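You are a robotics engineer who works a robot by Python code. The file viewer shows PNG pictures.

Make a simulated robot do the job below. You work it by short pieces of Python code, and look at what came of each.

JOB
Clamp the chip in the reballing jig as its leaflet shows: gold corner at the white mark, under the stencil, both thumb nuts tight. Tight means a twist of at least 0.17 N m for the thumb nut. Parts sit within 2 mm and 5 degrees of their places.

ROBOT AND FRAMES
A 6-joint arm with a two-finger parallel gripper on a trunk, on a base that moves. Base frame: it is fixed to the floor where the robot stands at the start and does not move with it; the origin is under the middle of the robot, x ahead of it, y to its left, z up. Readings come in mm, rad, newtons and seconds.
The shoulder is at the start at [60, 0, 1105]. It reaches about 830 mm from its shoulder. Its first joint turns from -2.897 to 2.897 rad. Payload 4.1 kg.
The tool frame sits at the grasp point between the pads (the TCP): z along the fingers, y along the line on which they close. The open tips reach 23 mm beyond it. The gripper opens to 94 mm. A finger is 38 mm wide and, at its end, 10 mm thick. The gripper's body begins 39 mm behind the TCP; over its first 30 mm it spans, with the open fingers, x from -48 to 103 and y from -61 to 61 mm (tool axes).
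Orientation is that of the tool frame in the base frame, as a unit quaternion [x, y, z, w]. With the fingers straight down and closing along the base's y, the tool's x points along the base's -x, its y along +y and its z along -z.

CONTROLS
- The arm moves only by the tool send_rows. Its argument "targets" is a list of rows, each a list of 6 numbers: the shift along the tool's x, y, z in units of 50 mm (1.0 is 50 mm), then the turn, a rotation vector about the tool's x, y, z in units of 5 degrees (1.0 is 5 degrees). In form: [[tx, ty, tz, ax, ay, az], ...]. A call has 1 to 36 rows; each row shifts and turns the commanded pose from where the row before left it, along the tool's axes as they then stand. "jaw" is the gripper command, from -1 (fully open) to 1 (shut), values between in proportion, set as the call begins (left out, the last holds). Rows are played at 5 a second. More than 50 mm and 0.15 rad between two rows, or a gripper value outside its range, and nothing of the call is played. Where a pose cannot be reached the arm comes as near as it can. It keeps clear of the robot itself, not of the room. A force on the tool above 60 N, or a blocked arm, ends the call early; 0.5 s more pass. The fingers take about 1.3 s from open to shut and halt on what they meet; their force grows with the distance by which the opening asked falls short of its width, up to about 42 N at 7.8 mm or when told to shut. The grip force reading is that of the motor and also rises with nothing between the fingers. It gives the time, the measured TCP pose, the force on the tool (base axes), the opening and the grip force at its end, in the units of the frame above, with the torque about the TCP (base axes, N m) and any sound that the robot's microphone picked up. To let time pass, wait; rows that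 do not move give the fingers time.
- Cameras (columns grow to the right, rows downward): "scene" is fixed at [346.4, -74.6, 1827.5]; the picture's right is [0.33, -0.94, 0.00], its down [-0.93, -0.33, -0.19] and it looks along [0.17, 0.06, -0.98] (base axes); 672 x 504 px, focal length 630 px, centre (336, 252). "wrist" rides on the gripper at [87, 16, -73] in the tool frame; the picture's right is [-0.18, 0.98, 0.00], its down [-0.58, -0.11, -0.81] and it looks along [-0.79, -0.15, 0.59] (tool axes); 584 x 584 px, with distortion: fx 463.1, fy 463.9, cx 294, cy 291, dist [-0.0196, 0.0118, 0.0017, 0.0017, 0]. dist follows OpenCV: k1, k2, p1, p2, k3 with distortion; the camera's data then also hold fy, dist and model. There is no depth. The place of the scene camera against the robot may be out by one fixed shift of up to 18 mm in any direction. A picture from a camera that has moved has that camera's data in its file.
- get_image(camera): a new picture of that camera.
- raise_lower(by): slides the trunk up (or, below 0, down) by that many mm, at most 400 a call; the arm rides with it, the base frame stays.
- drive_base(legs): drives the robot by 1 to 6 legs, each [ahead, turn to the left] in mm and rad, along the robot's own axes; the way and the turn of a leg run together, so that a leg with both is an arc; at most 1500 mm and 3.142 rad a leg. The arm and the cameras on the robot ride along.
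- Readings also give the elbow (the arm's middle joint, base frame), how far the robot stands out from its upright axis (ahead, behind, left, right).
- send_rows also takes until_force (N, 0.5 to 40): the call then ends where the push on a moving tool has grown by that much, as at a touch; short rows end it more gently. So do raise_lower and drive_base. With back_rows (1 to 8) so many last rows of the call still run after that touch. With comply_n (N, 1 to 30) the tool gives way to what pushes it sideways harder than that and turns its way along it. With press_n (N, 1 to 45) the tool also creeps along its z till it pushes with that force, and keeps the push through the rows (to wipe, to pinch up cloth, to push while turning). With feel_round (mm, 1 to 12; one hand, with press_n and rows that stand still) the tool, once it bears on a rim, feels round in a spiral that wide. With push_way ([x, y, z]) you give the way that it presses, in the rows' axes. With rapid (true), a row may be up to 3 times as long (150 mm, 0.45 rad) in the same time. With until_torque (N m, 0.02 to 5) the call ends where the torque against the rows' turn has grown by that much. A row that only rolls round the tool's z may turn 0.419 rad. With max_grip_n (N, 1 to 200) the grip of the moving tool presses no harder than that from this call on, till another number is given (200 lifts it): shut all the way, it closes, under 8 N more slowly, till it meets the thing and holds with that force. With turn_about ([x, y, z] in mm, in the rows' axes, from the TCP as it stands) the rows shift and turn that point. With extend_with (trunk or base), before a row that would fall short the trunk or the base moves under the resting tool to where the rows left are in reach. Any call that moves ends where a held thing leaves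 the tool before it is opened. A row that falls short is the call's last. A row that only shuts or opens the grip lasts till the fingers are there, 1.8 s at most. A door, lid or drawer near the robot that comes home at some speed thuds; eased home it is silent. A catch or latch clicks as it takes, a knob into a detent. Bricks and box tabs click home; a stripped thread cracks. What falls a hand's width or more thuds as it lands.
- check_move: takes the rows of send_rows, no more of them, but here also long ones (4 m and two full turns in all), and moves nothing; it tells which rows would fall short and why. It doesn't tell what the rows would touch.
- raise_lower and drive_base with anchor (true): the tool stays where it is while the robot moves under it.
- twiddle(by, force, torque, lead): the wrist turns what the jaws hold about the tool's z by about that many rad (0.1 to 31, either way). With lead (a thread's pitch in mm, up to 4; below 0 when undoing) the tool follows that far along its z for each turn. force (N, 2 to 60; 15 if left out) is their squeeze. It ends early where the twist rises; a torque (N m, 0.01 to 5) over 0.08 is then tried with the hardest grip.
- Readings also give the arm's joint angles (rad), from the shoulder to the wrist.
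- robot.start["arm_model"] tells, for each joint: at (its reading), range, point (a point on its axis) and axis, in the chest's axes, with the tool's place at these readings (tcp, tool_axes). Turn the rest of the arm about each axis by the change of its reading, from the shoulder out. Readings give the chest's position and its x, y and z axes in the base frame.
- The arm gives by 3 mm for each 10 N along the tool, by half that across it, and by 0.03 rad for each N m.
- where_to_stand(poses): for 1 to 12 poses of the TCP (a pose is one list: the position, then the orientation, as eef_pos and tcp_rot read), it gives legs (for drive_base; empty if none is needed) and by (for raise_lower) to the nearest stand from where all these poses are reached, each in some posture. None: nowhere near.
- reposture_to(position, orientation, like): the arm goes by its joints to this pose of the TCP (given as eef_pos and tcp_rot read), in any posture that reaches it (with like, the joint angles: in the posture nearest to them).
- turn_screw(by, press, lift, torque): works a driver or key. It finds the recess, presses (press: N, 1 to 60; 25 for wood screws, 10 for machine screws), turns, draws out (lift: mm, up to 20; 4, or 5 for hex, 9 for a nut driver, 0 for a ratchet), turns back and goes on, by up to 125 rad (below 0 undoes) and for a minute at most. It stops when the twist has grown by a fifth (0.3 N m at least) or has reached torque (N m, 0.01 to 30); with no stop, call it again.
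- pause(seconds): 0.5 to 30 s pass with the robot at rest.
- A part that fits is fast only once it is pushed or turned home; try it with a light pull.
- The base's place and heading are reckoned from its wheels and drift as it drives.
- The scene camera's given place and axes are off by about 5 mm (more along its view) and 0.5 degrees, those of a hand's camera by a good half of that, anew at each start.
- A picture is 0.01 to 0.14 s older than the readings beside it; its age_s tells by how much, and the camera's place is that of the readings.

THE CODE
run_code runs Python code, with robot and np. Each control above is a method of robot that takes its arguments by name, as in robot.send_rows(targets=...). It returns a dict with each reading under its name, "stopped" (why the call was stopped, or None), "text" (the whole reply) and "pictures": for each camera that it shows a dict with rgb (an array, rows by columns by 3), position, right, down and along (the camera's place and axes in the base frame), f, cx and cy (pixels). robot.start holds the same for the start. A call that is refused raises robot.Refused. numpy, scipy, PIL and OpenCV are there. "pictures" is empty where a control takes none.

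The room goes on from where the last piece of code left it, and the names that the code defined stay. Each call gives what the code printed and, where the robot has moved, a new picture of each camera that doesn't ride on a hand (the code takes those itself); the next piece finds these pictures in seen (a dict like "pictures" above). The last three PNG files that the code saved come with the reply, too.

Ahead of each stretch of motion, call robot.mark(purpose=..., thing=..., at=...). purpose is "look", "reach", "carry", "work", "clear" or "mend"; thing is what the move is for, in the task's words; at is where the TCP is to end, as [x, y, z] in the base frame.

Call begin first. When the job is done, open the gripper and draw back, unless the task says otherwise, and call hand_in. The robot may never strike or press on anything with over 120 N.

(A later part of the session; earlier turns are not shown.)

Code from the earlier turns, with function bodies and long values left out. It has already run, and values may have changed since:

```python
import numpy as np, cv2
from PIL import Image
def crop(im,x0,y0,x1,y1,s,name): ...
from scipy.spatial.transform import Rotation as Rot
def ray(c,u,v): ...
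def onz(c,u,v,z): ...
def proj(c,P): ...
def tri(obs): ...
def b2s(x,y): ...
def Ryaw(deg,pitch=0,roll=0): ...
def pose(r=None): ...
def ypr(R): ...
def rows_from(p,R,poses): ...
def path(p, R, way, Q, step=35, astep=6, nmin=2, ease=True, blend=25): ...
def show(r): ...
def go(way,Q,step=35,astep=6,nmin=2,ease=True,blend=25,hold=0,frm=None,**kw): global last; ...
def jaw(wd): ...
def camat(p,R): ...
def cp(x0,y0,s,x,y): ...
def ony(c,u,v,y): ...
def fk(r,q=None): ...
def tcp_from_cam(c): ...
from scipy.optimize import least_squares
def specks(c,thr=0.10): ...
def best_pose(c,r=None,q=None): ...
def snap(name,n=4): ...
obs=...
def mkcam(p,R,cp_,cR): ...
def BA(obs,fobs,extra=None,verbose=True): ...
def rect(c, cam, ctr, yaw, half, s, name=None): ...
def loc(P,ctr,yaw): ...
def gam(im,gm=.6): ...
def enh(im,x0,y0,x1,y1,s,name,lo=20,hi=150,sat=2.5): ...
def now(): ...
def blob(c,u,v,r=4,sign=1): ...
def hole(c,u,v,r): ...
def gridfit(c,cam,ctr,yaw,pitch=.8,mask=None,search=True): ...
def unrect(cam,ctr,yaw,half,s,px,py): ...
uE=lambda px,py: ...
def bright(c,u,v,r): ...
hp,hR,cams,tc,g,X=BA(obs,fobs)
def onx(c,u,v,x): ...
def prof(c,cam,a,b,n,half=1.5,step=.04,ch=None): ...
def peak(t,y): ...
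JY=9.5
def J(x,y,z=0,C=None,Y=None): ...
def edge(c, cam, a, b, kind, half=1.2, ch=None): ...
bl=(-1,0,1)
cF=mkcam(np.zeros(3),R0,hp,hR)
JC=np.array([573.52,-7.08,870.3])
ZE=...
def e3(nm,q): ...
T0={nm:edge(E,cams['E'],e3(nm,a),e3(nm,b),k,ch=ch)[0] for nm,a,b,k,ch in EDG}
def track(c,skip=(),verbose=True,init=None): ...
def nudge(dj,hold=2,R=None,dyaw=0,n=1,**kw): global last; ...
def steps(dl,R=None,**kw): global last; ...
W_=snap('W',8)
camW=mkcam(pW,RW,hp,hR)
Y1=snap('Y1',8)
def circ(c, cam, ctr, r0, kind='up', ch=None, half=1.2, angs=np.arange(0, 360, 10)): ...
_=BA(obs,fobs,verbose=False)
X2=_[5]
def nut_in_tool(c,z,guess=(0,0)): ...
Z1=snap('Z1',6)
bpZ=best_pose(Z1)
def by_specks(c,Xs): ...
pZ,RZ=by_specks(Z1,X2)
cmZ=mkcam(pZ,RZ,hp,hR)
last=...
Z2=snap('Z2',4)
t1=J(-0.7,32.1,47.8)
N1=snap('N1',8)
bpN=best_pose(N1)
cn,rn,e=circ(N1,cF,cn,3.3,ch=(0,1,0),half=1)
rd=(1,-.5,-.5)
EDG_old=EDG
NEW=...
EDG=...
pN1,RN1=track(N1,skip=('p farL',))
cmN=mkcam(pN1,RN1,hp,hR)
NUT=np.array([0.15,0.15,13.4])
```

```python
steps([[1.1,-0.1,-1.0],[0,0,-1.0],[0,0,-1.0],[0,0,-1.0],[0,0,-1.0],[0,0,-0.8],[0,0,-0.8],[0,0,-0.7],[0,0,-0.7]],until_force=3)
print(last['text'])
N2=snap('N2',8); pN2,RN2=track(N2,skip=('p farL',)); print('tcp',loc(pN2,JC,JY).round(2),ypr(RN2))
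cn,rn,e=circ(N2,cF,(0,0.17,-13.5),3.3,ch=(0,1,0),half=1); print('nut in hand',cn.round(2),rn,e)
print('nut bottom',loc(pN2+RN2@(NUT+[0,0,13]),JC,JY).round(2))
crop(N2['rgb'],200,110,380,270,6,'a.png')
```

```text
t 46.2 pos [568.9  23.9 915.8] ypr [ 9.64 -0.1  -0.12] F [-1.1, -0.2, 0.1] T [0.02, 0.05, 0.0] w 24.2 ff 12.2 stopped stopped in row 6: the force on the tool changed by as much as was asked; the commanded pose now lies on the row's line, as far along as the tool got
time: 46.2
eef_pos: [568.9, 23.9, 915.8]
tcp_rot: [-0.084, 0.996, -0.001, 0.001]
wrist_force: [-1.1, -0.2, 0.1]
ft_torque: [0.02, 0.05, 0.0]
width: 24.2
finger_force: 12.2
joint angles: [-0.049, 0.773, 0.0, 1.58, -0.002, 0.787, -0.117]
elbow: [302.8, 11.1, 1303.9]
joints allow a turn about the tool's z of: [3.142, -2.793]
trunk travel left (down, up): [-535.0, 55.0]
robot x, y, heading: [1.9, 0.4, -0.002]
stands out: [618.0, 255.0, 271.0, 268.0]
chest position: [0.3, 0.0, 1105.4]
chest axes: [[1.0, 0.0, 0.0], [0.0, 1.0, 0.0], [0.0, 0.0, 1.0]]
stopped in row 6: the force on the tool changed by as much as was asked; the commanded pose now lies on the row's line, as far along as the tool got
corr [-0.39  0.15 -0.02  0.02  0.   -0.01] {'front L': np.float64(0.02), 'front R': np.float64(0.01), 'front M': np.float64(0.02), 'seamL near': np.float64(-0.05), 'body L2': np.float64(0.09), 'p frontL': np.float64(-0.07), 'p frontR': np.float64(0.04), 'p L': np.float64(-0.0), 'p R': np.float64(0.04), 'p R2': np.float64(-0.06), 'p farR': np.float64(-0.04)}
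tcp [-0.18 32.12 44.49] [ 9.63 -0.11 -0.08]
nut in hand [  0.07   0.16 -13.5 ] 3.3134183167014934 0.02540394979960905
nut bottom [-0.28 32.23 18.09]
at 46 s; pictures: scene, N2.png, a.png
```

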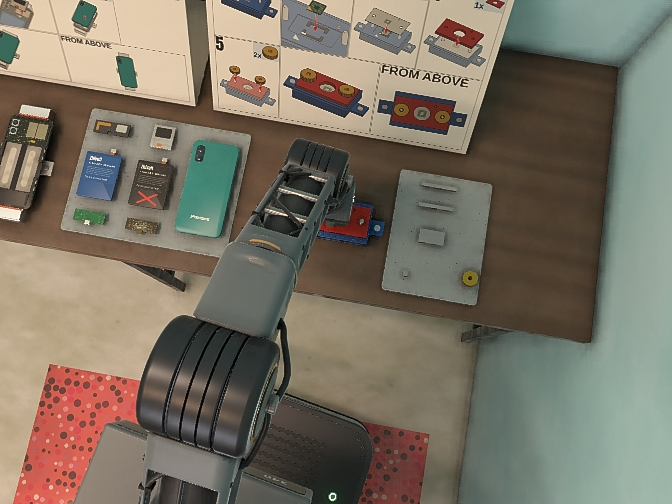

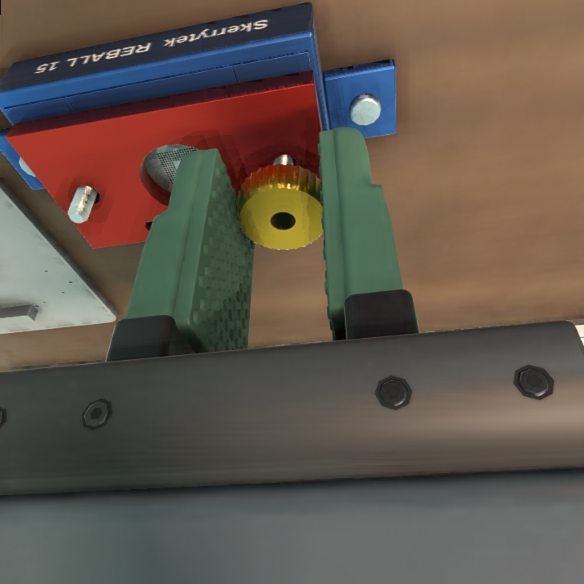

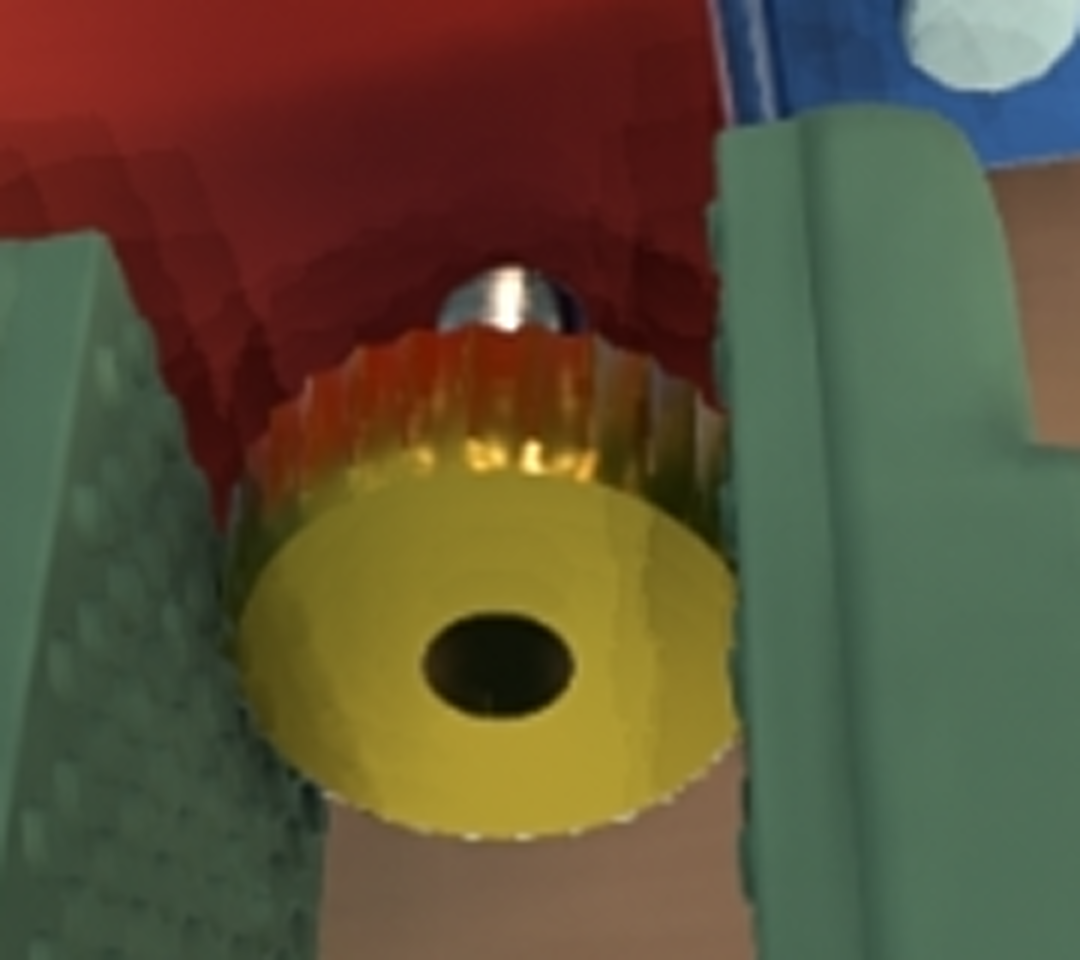

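```python
robot.mark(purpose='work',thing='thumb nut',at=[float(v) for v in J(0,32.1,34).round(1)])
u=np.degrees(1)/5
rows=[[0,0,0,0,0,a*u] for a in [0.05,0.15,0.25,0.32,0.36,0.36,0.36,0.36,0.32,0.25,0.12]]
print(robot.check_move(targets=rows)['text'])
last=robot.send_rows(targets=rows,press_n=4,until_torque=0.15); show(last); print(last['text'])
N3=snap('N3',6); bp3=best_pose(N3); print('reading',loc(bp3[0],JC,JY).round(2),ypr(bp3[1]))
cn,rn,e=circ(N3,cF,(0,0.17,-13.5),3.3,ch=(0,1,0),half=1.5); print('nut in hand',cn.round(2),rn,e)
crop(N3['rgb'],200,110,380,270,6,'a.png')
```

```text
every row is in reach
t 49.0 pos [567.7  25.5 907.7] ypr [-1.5693e+02  4.7000e-01 -2.0000e-02] F [2.5, 0.9, 4.6] T [-0.02, -0.04, 0.04] w 24.2 ff 11.9 stopped None
time: 49.0
eef_pos: [567.7, 25.5, 907.7]
tcp_rot: [0.98, 0.2, 0.004, -0.001]
wrist_force: [2.5, 0.9, 4.6]
ft_torque: [-0.02, -0.04, 0.04]
width: 24.2
finger_force: 11.9
joint angles: [-0.047, 0.787, 0.0, 1.578, 0.003, 0.77, 2.784]
elbow: [307.7, 12.4, 1299.0]
joints allow a turn about the tool's z of: [0.175, -5.76]
trunk travel left (down, up): [-535.0, 55.0]
robot x, y, heading: [1.9, 0.4, -0.002]
stands out: [683.0, 255.0, 271.0, 268.0]
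chest position: [0.2, 0.0, 1105.4]
chest axes: [[1.0, -0.0001, 0.0001], [0.0001, 1.0, -0.0001], [-0.0001, 0.0001, 1.0]]
reading [ 0.65 32.19 37.99] [-156.93    0.41    0.  ]
nut in hand [ -0.44   0.2  -13.5 ] 3.315443795451345 0.03017958683624263
at 49 s; pictures: scene, N3.png, a.png
```

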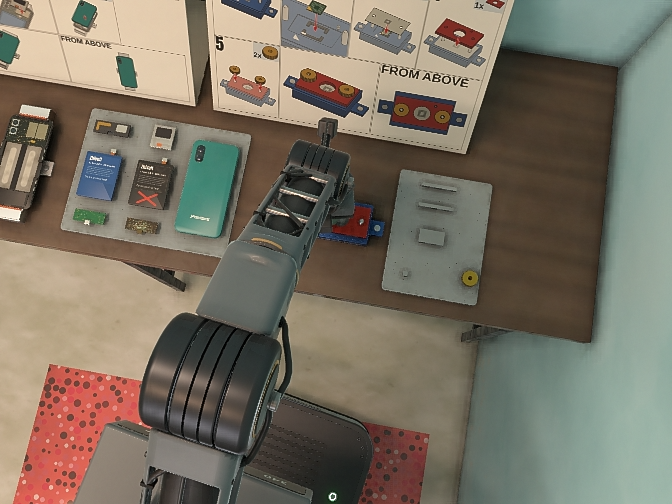

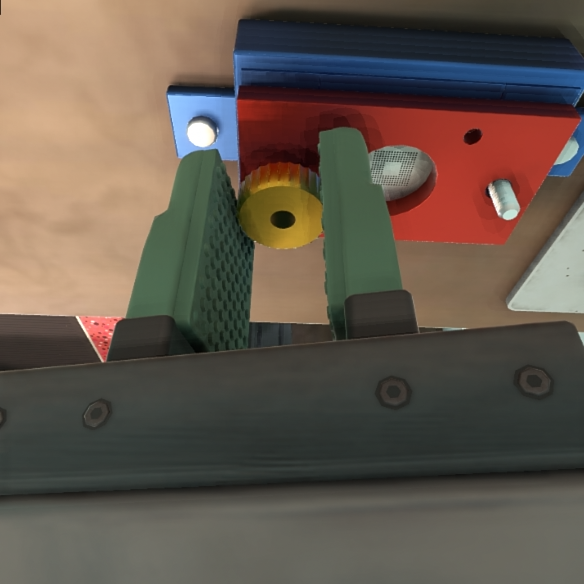

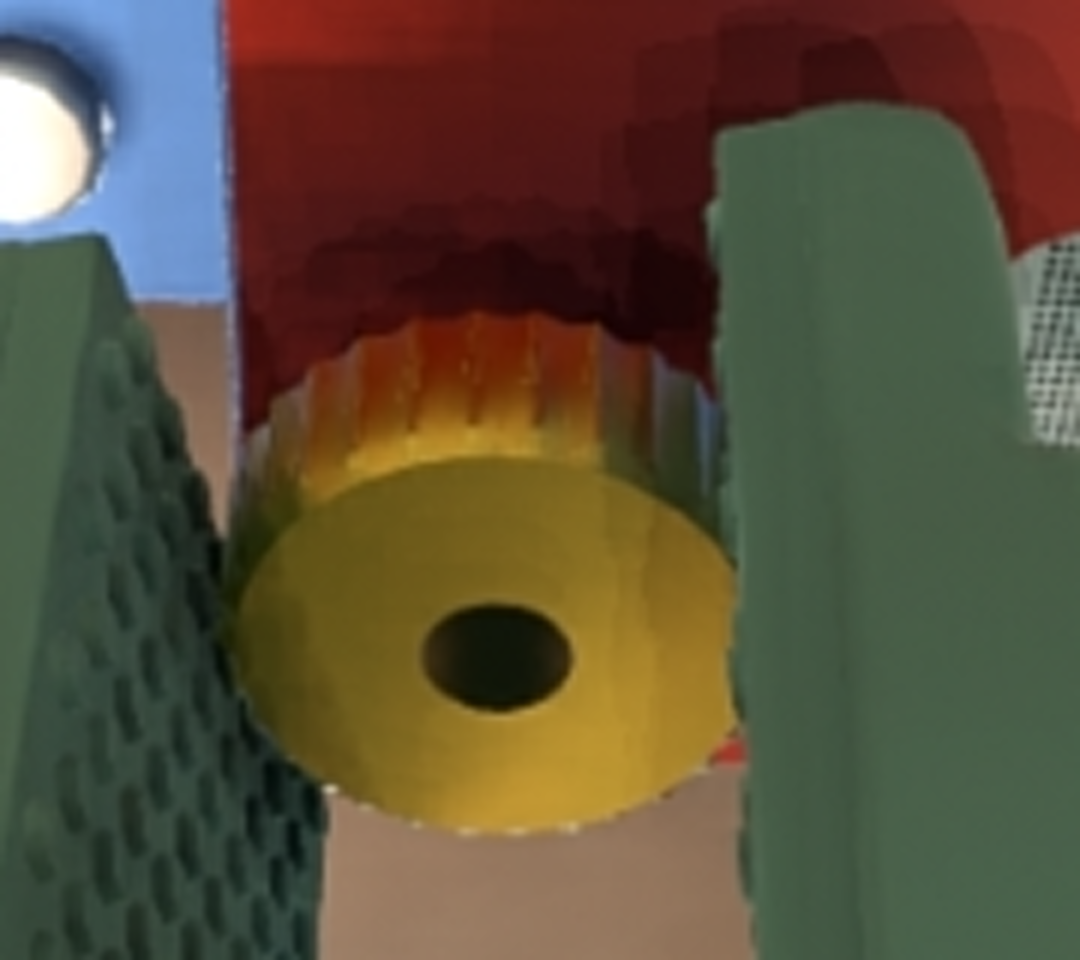

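```python
last=robot.twiddle(by=12.5,force=15,torque=0.25,lead=1.0); show(last); print(last['text'])
N4=snap('N4',6); bp4=best_pose(N4); print('reading',loc(bp4[0],JC,JY).round(2),ypr(bp4[1]))
def nut_height(c,bp,y):
    cm=mkcam(*bp,hp,hR); best=None
    for z in np.arange(19,27,1.):
        cn,rn,e=circ(c,cm,J(0,y,z),3.3,ch=(0,1,0),half=1.2)
        if abs(rn-3.33)<.2 and e<.1:
            o=np.array(cm['position']); d=cn-o; ax=J(0,y,0); t=((ax-o)[:2]@d[:2])/(d[:2]@d[:2]); P=o+t*d
            return loc(P,JC,JY).round(2),round(rn*t,3)
print('nut top',nut_height(N3,bp3,32.15),nut_height(N4,bp4,32.15))
crop(N4['rgb'],200,110,380,270,6,'a.png')
```

```text
t 106.0 pos [569.6  23.8 906.9] ypr [26.6  0.   0. ] F [0.5, -0.9, 0.6] T [-0.03, 0.02, 0.0] w 37.8 ff 0.0 stopped None
time: 106.0
eef_pos: [569.6, 23.8, 906.9]
tcp_rot: [-0.23, 0.973, 0.0, 0.0]
wrist_force: [0.5, -0.9, 0.6]
mean force: [-0.03, -0.21, -0.05]
ft_torque: [-0.03, 0.02, 0.0]
width: 37.8
finger_force: 0.0
joint angles: [-0.047, 0.792, 0.0, 1.576, 0.0, 0.775, -0.415]
elbow: [305.6, 9.7, 1298.5]
trunk travel left (down, up): [-535.0, 55.0]
robot x, y, heading: [1.9, 0.4, -0.002]
stands out: [618.0, 255.0, 271.0, 268.0]
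chest position: [0.3, 0.0, 1105.4]
chest axes: [[1.0, 0.0, 0.0], [0.0, 1.0, -0.0001], [0.0, 0.0001, 1.0]]
fingers rolled: 12.497
strokes: 6
reading [ 0.3  31.62 36.42] [ 2.655e+01  5.000e-02 -1.000e-02]
nut top (array([ 0.  , 32.1 , 23.25]), np.float64(3.35)) (array([ 0.05, 31.5 , 22.2 ]), np.float64(3.341))
at 106 s; pictures: scene, N4.png, a.png
```

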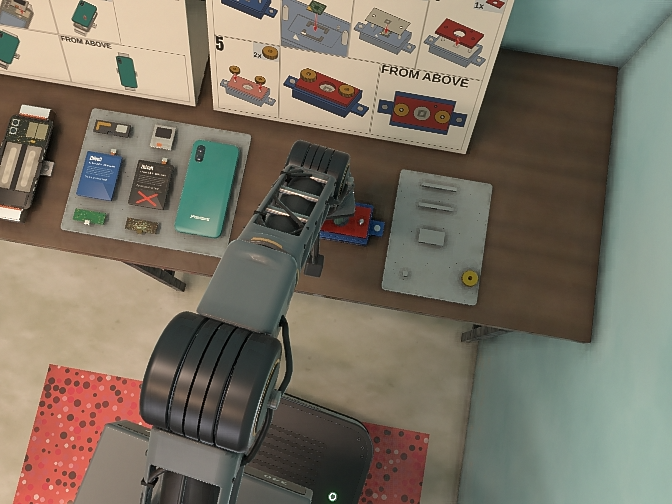

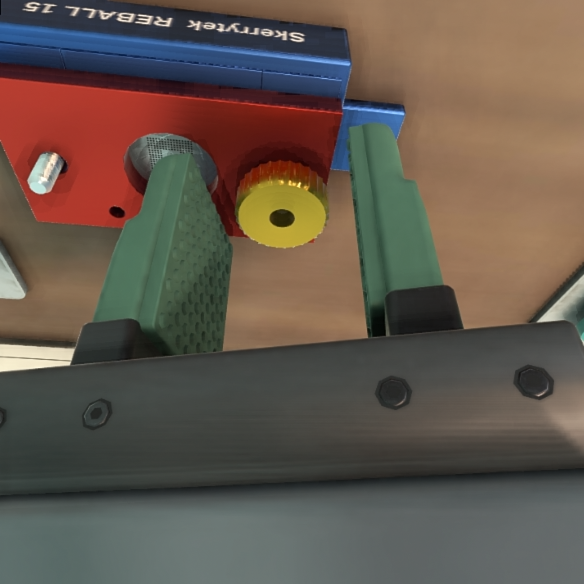

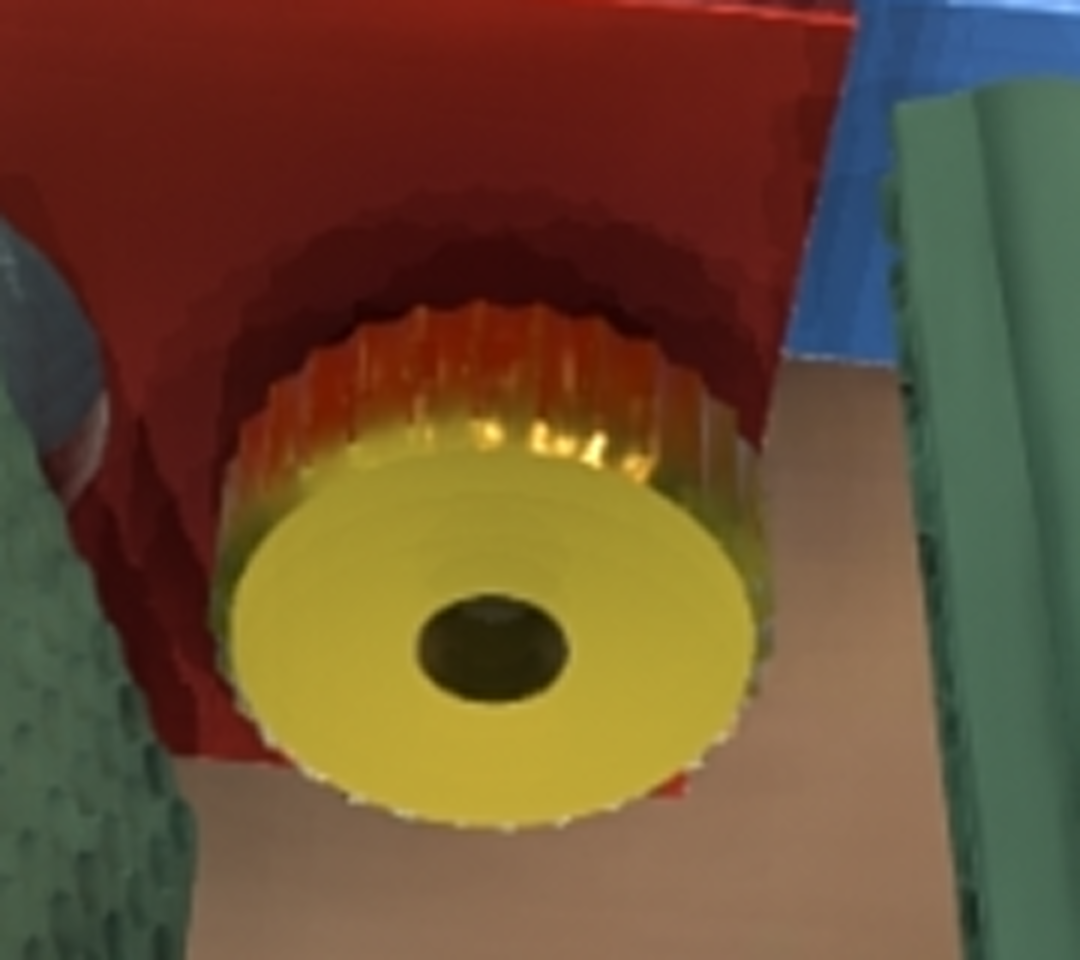

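```python
p4,R4=track(N4,skip=('p farL',)); print('tcp',loc(p4,JC,JY).round(2),'nut top',nut_height(N4,(p4,R4),32.15))
last=robot.twiddle(by=16,force=15,torque=0.25,lead=1.0); show(last); print(last['text'])
N5=snap('N5',6); bp5=best_pose(N5); print('reading',loc(bp5[0],JC,JY).round(2),ypr(bp5[1]),'nut top',nut_height(N5,bp5,32.15))
crop(N5['rgb'],200,110,380,270,6,'a.png')
```

```text
corr [-0.22  0.5  -0.13  0.01 -0.06  0.01] {'front L': np.float64(0.06), 'front R': np.float64(0.03), 'front M': np.float64(0.02), 'seamL near': np.float64(0.1), 'body L2': np.float64(0.06), 'p frontL': np.float64(-0.04), 'p frontR': np.float64(-0.02), 'p L': np.float64(-0.14), 'p R': np.float64(-1.52), 'p R2': np.float64(0.02), 'p farR': np.float64(-0.05)}
tcp [ 0.16 32.15 36.29] nut top (array([1.000e-02, 3.202e+01, 2.199e+01]), np.float64(3.346))
t 167.9 pos [568.4  24.2 903.4] ypr [-1.1135e+02  6.7000e-01  4.0000e-02] F [-0.4, 0.0, 0.2] T [0.02, -0.03, -0.03] w 37.5 ff 0.1 stopped the twist at the wrist rose to the torque asked for
time: 167.9
eef_pos: [568.4, 24.2, 903.4]
tcp_rot: [0.826, 0.564, 0.005, -0.003]
wrist_force: [-0.4, 0.0, 0.2]
mean force: [-0.17, 0.07, 0.32]
ft_torque: [0.02, -0.03, -0.03]
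width: 37.5
finger_force: 0.1
joint angles: [-0.044, 0.796, 0.0, 1.58, 0.014, 0.761, 1.976]
elbow: [307.9, 8.3, 1296.9]
trunk travel left (down, up): [-535.0, 55.0]
robot x, y, heading: [1.9, 0.4, -0.002]
stands out: [640.0, 255.0, 271.0, 268.0]
chest position: [0.3, 0.0, 1105.4]
chest axes: [[1.0, 0.0, 0.0], [0.0, 1.0, -0.0001], [0.0, 0.0001, 1.0]]
fingers rolled: 14.835
strokes: 7
stopped: the twist at the wrist rose to the torque asked for
reading [ 0.55 31.76 33.09] [-1.1126e+02  6.1000e-01  4.0000e-02] nut top (array([ 0.49, 31.69, 19.62]), np.float64(3.364))
at 168 s; pictures: scene, N5.png, a.png
```

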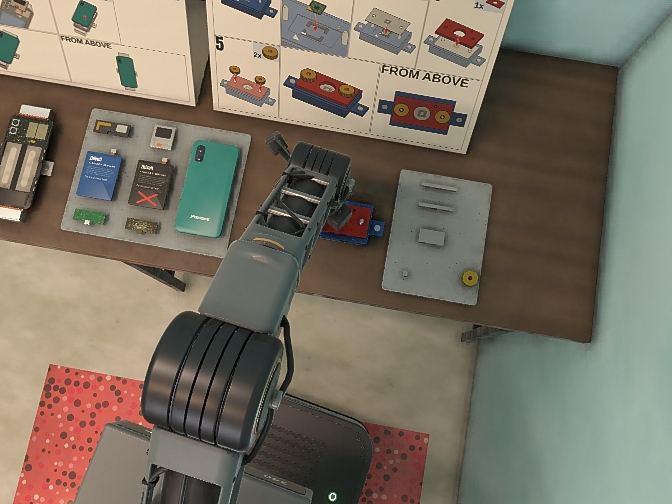

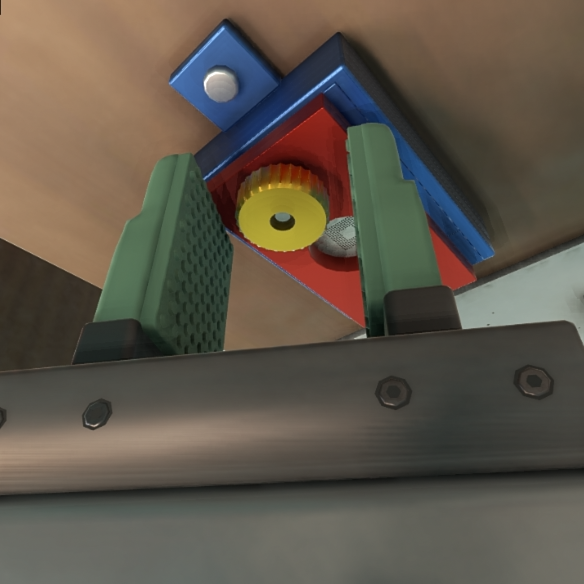

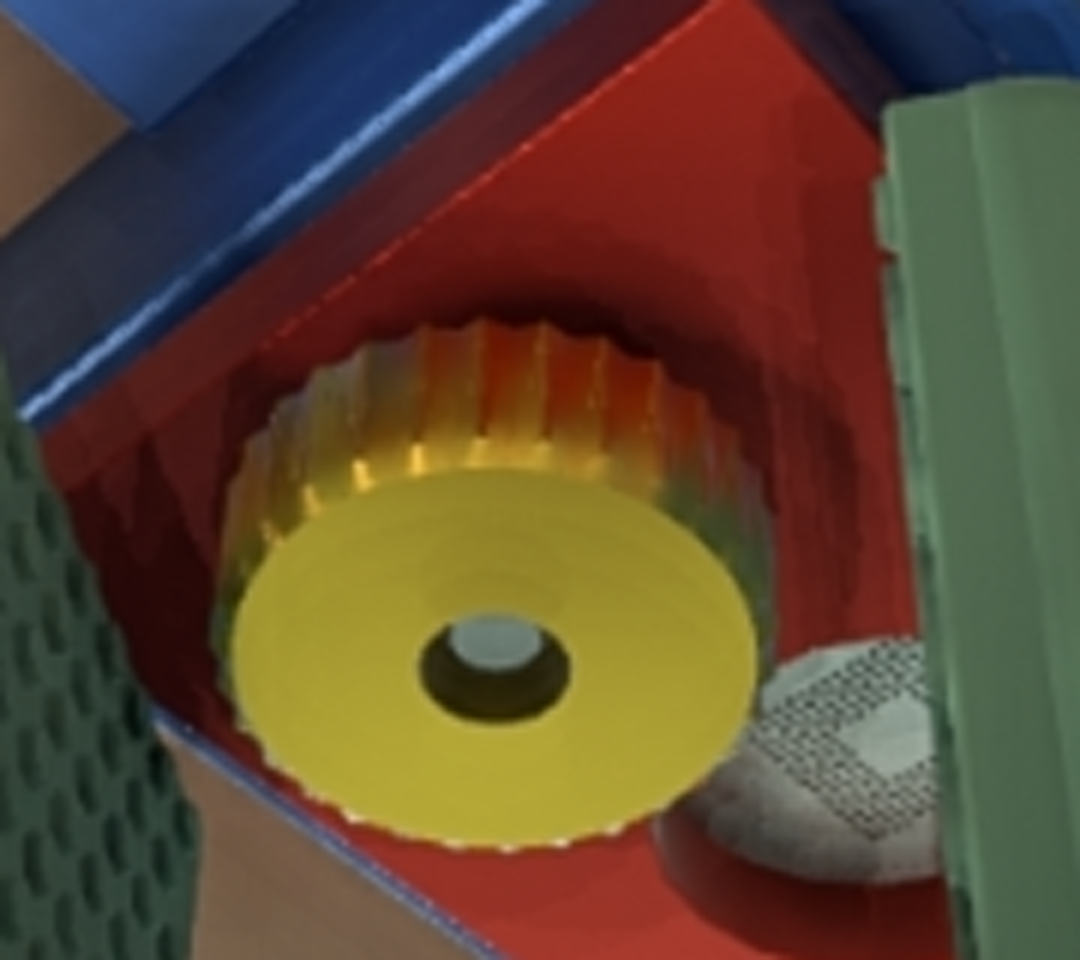

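```python
robot.mark(purpose='reach',thing='second thumb nut',at=[553.5,-225.9,881])
p,R=bp5
ps=path(p,R,[(p[0],p[1],928),(553.5,-225.9,926),(553.5,-225.9,896)],Ryaw(-50),step=36,astep=7,blend=18)
last=robot.send_rows(targets=rows_from(p,R,ps)+[[0.]*6]); show(last)
Y2=snap('Y2',6); bpY2=best_pose(Y2); print(bpY2[0].round(2),ypr(bpY2[1]))
cm=mkcam(*bpY2,hp,hR); cn,rn,e=circ(Y2,cm,(553.5,-225.9,867.2),3.3,ch=(0,1,0),half=2); print(cn.round(2),rn,e)
print('tri',tri([(cm,*proj(cm,cn)[0]),(cams['B'],*obs['nut2']['B'][:2]),(cams['0'],*obs['nut2']['0'][:2])]))
print('nut in tool',(bpY2[1].T@(cn-bpY2[0])).round(2))
```

```text
t 170.7 pos [ 553.4 -227.   894.1] ypr [-50.05   0.15   0.06] F [-0.1, -0.8, -0.2] T [0.0, -0.02, 0.0] w 37.5 ff 0.1 stopped None
[ 553.17 -226.06  893.95] [-5.007e+01  1.400e-01  5.000e-02]
[ 553.65 -225.62  867.2 ] 3.3291899798572335 0.025452376765326398
tri (array([ 553.91037838, -226.22718924,  866.66124527]), [0.16, 0.13, 0.04])
nut in tool [-0.04  0.63 26.75]
at 171 s; pictures: scene, Y2.png
```

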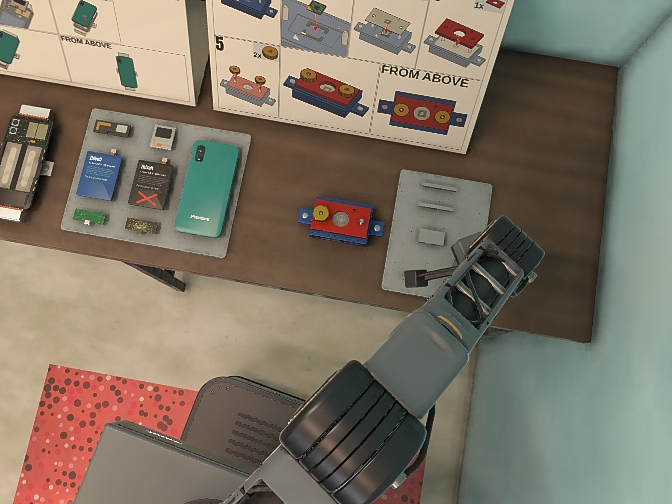

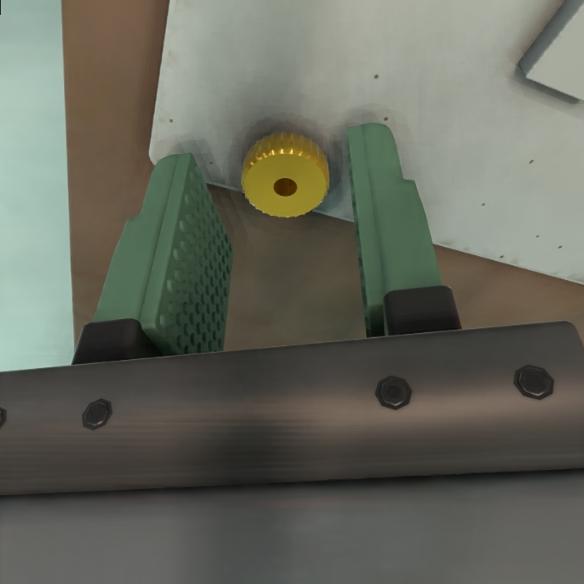

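```python
rows=[[-0.1/50,0.25/50,4.0/50,0,0,0],[-0.1/50,0.25/50,5.5/50,0,0,0],[0,0,3.7/50,0,0,0]]
last=robot.send_rows(targets=rows); show(last)
last=robot.send_rows(targets=[[0.]*6],jaw=1,max_grip_n=15); show(last)
if not 21<last['width']<27:
    last=robot.send_rows(targets=[[0.]*6]*3); show(last)
Z3=snap('Z3',4); bp=best_pose(Z3); zt=bp[0][2]-867.0
cn,rn,e=circ(Z3,cF,(0.0,0,-zt),3.3,ch=(0,1,0),half=2); print('nut in hand',cn.round(2),rn,e)
assert 21<last['width']<27 and last['finger_force']>5
robot.mark(purpose='carry',thing='second thumb nut',at=[float(v) for v in J(0,-32.15,43.5).round(1)])
t1=J(-cn[0],-32.15,47.8)
go([(554,-222,925),(t1[0],t1[1],932),t1],Ryaw(9.5),step=36,astep=7,frm=bp,hold=2,blend=24)
M1=snap('M1',8); bpM=best_pose(M1); print('reading',loc(bpM[0],JC,JY).round(2),ypr(bpM[1]))
cn,rn,e=circ(M1,cF,cn,3.3,ch=(0,1,0),half=1); print('nut in hand',cn.round(2),rn,e)
rect(M1,mkcam(*bpM,hp,hR),JC,JY,(40,60),11,'a.png')
```

```text
t 171.6 pos [ 554.  -224.7  882.1] ypr [-50.05   0.15   0.06] F [-0.5, 0.2, 0.2] T [-0.04, -0.01, -0.02] w 37.5 ff 0.1 stopped None
t 173.6 pos [ 553.9 -224.7  881.9] ypr [-50.05   0.15   0.06] F [-0.2, -0.5, -0.2] T [0.02, 0.0, -0.01] w 22.8 ff 12.3 stopped None
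nut in hand [ 3.400e-01 -1.000e-02 -1.556e+01] 3.37716522160205 0.02503335126090282
t 176.5 pos [577.5 -39.7 917.9] ypr [ 9.52  0.13 -0.22] F [-0.2, 0.3, 0.2] T [0.03, -0.02, -0.01] w 22.8 ff 12.6 stopped None
reading [ -0.83 -32.68  47.43] [ 9.47  0.02 -0.17]
nut in hand [  0.34  -0.03 -15.56] 3.3656951810998668 0.017757147626000693
at 177 s; pictures: scene, Z3.png, M1.png, a.png
```

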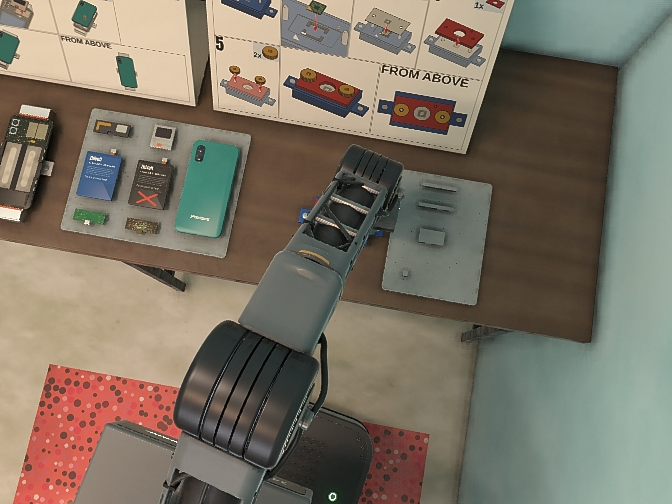

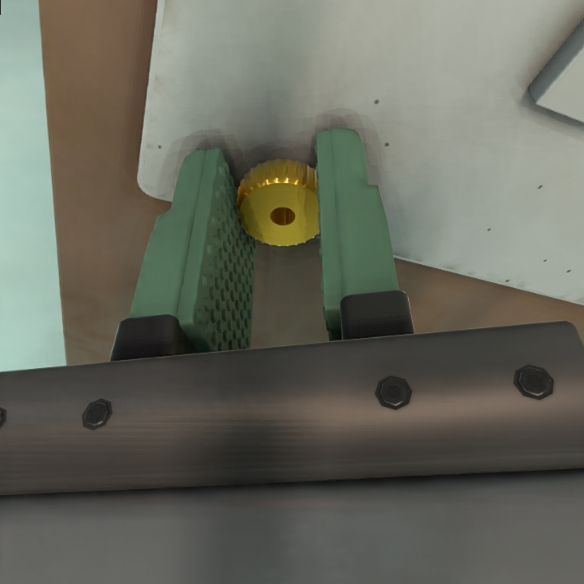

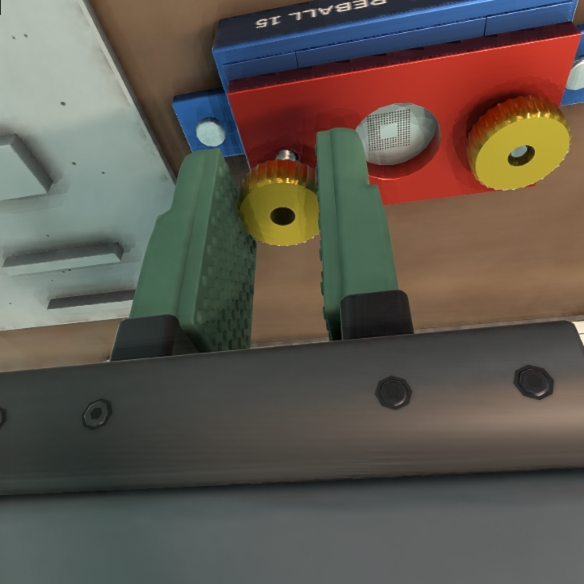

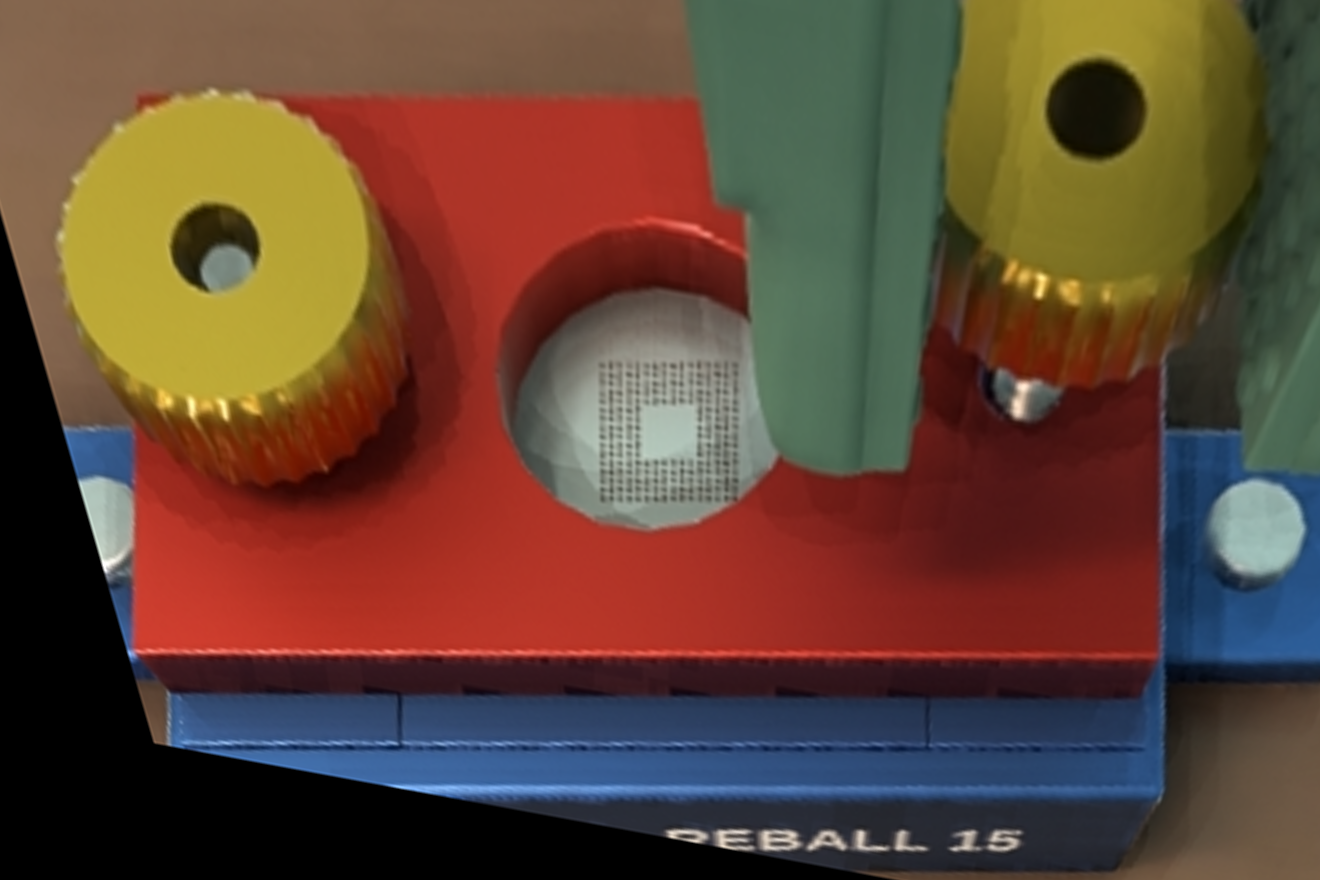

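```python
pY2,RY2=by_specks(Y2,X2); cmY2=mkcam(pY2,RY2,hp,hR)
Xs={'m%d'%i:onz(cmY2,u_,v_,854.2) for i,(u_,v_,d_) in enumerate(specks(Y2)) if d_>.2}
pZ3,RZ3=by_specks(Z3,Xs); print(pY2.round(2),pZ3.round(2))
for nm,c,cm,ctr in(('Y1',Y1,_[2]['Y1'],(539.9,-170.9,867.2)),('Y2',Y2,cmY2,(553.7,-225.8,867.2))):
    c1,r1,e1=circ(c,cm,ctr,3.3,ch=(0,1,0),half=2)
    yw=9.6 if nm=='Y1' else -50
    c2,r2,e2=circ(c,cm,c1,11.7,'down',ch=(.5,.5,-1),half=1.2,angs=yw+np.arange(-70,71,7))
    print(nm,c1.round(2),round(r1,3),c2.round(2),round(r2,3),round(e2,3),'far reach',round(loc(c2,c1,yw)[0]+r2,2))
    if nm=='Y2': print('nut in Z3 tool',(RZ3.T@(c1-pZ3)).round(2))
for nm,c,z in(('N1',N1,13.4),('M1',M1,14.5)):
    c1,r1,e1=circ(c,cF,(0,0,-z),3.3,ch=(0,1,0),half=2); print(nm,c1.round(2),round(r1,3))
Image.fromarray(np.hstack([rect(N1,cF,(0,0,-13.4),0,(22,16),20),rect(M1,cF,(0,0,-14.5),0,(22,16),20)])).save('a.png')
EDG=[e_ for e_ in EDG if e_[0] not in('p farR','p R2')]+[('seamR near',(-27.5,-24),(-25,-24),'dark',None),('body R',(-27,-45.2),(-14,-45.2),'up',bl)]
pM1,RM1=track(M1,skip=('p farL','body L2','p L')); print('tcp',loc(pM1,JC,JY).round(2),ypr(RM1))
print('left nut top',nut_height(M1,(pM1,RM1),32.15))
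```

```text
2 specks [-0.22 -0.06 -0.14 -0.    0.   -0.01] 0.1
6 specks [ 0.12 -0.74 -0.44  0.    0.   -0.04] 1.9
[ 552.94 -226.12  893.82] [ 553.89 -225.57  882.12]
Y1 [ 540.06 -170.89  867.2 ] 3.338 [ 539.84 -170.87  867.2 ] 11.828 0.052 far reach 11.61
Y2 [ 553.37 -225.58  867.2 ] 3.323 [ 553.3  -225.43  867.2 ] 11.691 0.033 far reach 11.53
nut in Z3 tool [ 0.31 -0.43 14.92]
N1 [ -0.08   0.2  -13.4 ] 3.339
M1 [ -0.68   0.21 -14.5 ] 3.322
corr [-0.18  0.3  -0.06  0.02  0.03 -0.  ] {'front L': np.float64(0.13), 'front R': np.float64(0.02), 'front M': np.float64(0.07), 'seamL near': np.float64(-0.0), 'p frontL': np.float64(-0.2), 'p frontR': np.float64(-0.36), 'p R': np.float64(0.02), 'seamR near': np.float64(0.05), 'body R': np.float64(-0.27)}
tcp [ -0.96 -32.35  47.37] [ 9.47  0.05 -0.14]
left nut top (array([ 0.12, 31.91, 20.1 ]), np.float64(3.359))
at 177 s; pictures: a.png
```

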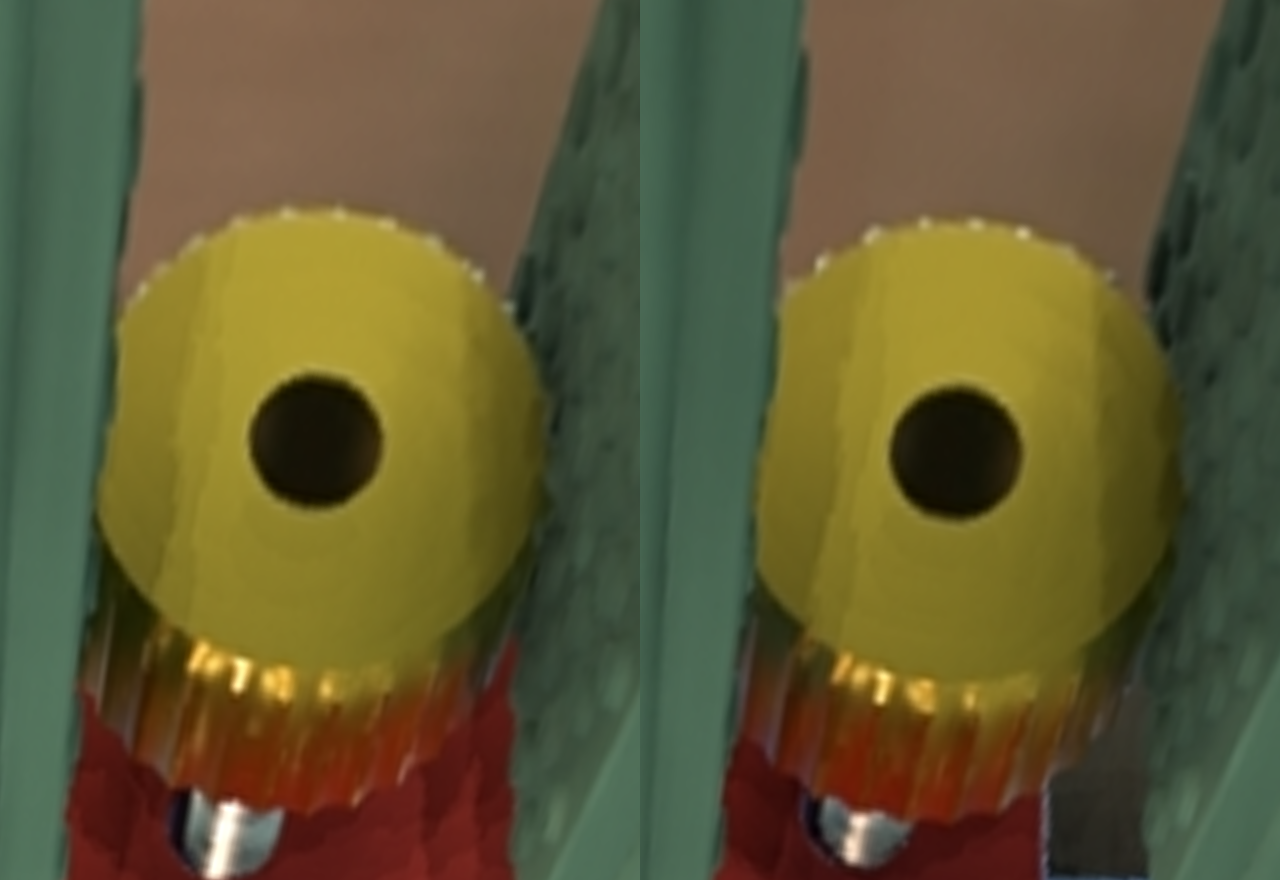

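```python
steps([[1.15,0.05,-0.7],[0,0,-0.9],[0,0,-1.0],[0,0,-1.0],[0,0,-1.0],[0,0,-1.0],[0,0,-1.0],[0,0,-1.0],[0,0,-1.0]],until_force=3)
M2=snap('M2',8); pM2,RM2=track(M2,skip=('p farL','body L2','p L','p frontL','p frontR')); print('tcp',loc(pM2,JC,JY).round(2),ypr(RM2))
cn,rn,e=circ(M2,cF,(-0.3,0.12,-14.9),3.3,ch=(0,1,0),half=1); print('nut in hand',cn.round(2),rn,e)
print('nut bottom',loc(pM2+RM2@np.array([-cn[0],cn[1],26.9]),JC,JY).round(2))
crop(M2['rgb'],200,110,380,270,6,'a.png')
```

```text
t 177.9 pos [578.8 -39.3 915.8] ypr [ 9.4   0.12 -0.1 ] F [-0.7, 0.9, 0.5] T [-0.01, 0.02, 0.0] w 22.8 ff 12.5 stopped stopped in row 4: the force on the tool changed by as much as was asked; the commanded pose now lies on the row's line, as far along as the tool got
corr [ 0.09 -0.15 -0.14  0.   -0.    0.03] {'front L': np.float64(0.02), 'front R': np.float64(-0.02), 'front M': np.float64(-0.0), 'seamL near': np.float64(-0.01), 'p R': np.float64(0.04), 'seamR near': np.float64(0.03), 'body R': np.float64(-0.25)}
tcp [  0.61 -32.25  45.65] [ 9.48  0.1  -0.1 ]
nut in hand [ -0.3    0.12 -14.9 ] 3.3396736358103167 0.02330807002037589
nut bottom [  0.27 -32.18  18.75]
at 178 s; pictures: scene, M2.png, a.png
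```

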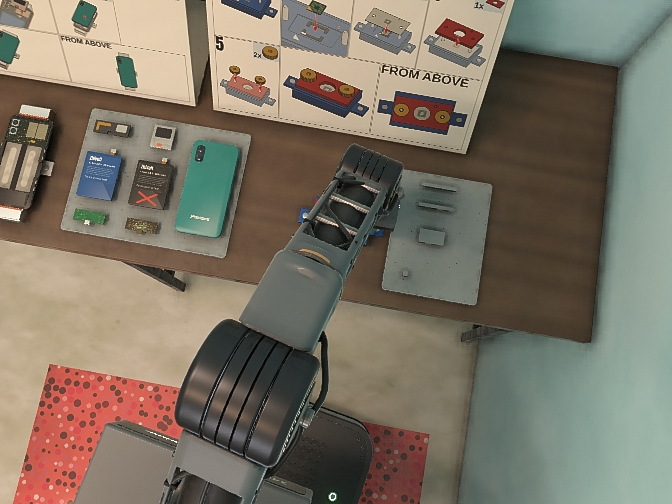

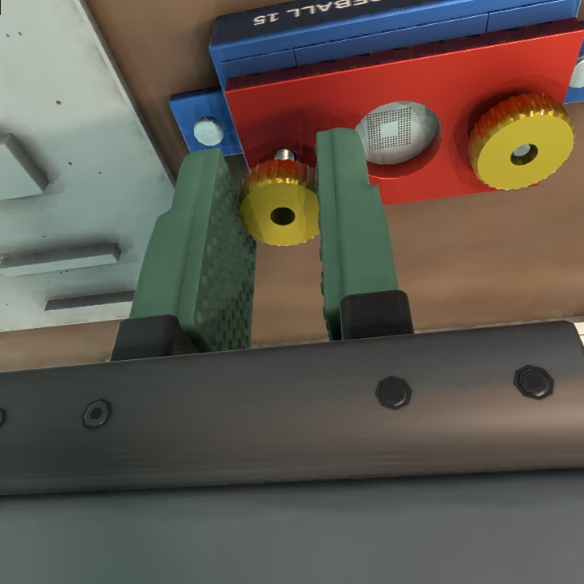

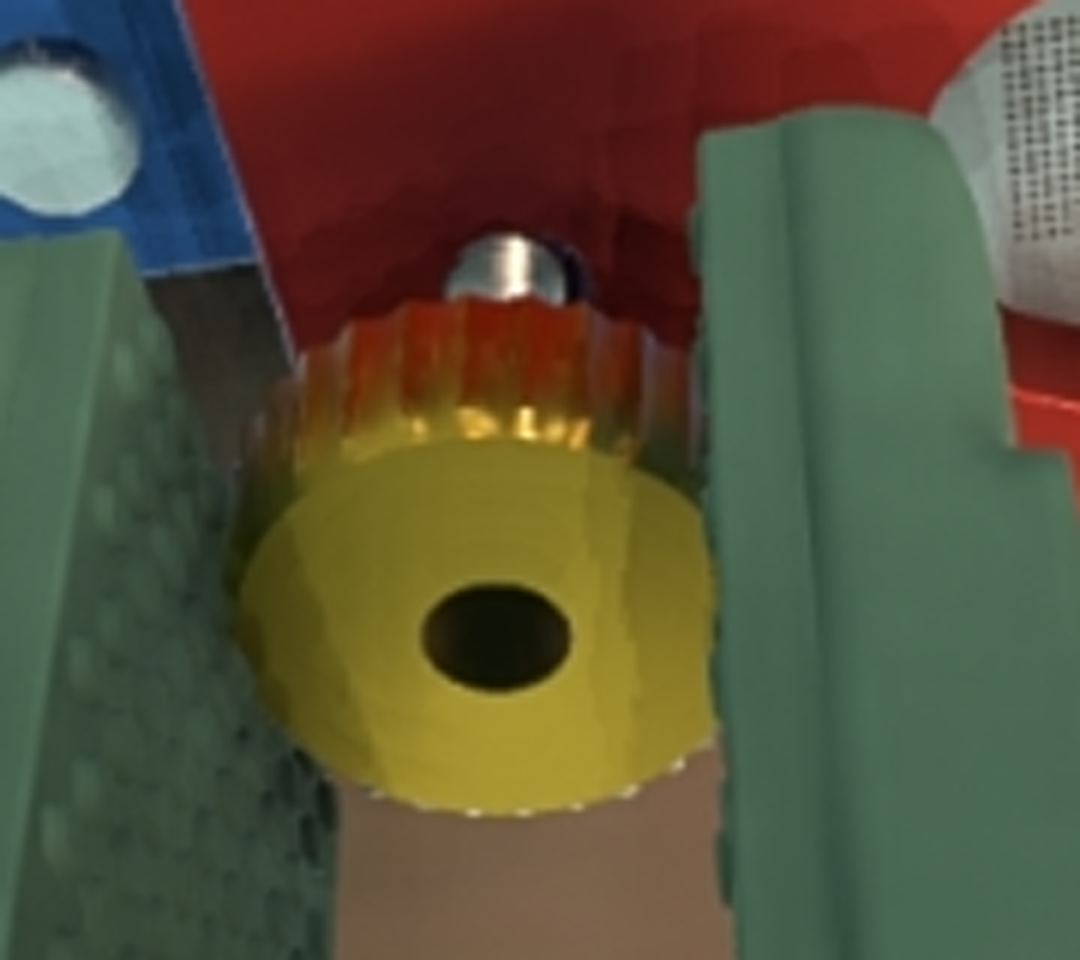

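```python
robot.mark(purpose='work',thing='second thumb nut',at=[float(v) for v in J(0,-32.15,34.5).round(1)])
u=np.degrees(1)/5
rows=[[0,0,0,0,0,a*u] for a in [0.05,0.15,0.25,0.32,0.36,0.36,0.36,0.36,0.32,0.25,0.12]]
rows[0][0]=0.3/50
last=robot.send_rows(targets=rows,press_n=4,until_torque=0.15); show(last); print(last['text'])
M3=snap('M3',6); bp3=best_pose(M3); print('reading',loc(bp3[0],JC,JY).round(2),ypr(bp3[1]))
cn,rn,e=circ(M3,cF,(-0.3,0.12,-14.9),3.3,ch=(0,1,0),half=1.5); print('nut in hand',cn.round(2),rn,e)
crop(M3['rgb'],200,110,380,270,6,'a.png')
```

```text
t 180.5 pos [579.5 -39.1 909.7] ypr [-1.5668e+02  1.1000e-01  2.0000e-02] F [2.1, 1.5, 2.4] T [0.06, -0.01, 0.02] w 22.8 ff 12.7 stopped None
time: 180.5
eef_pos: [579.5, -39.1, 909.7]
tcp_rot: [0.979, 0.202, 0.001, 0.0]
wrist_force: [2.1, 1.5, 2.4]
ft_torque: [0.06, -0.01, 0.02]
width: 22.8
finger_force: 12.7
joint angles: [0.075, 0.815, 0.0, 1.518, 0.002, 0.808, 2.658]
elbow: [310.8, -20.6, 1292.6]
joints allow a turn about the tool's z of: [0.349, -5.585]
trunk travel left (down, up): [-535.0, 55.0]
robot x, y, heading: [1.9, 0.4, -0.002]
stands out: [693.0, 255.0, 271.0, 268.0]
chest position: [0.4, 0.1, 1105.4]
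chest axes: [[1.0, -0.0003, -0.0001], [0.0003, 1.0, -0.0002], [0.0001, 0.0002, 1.0]]
reading [  0.81 -32.33  39.51] [-1.5664e+02  5.0000e-02 -4.0000e-02]
nut in hand [ -0.56   0.12 -14.9 ] 3.3267599751552175 0.030298183107527285
at 181 s; pictures: scene, M3.png, a.png
```

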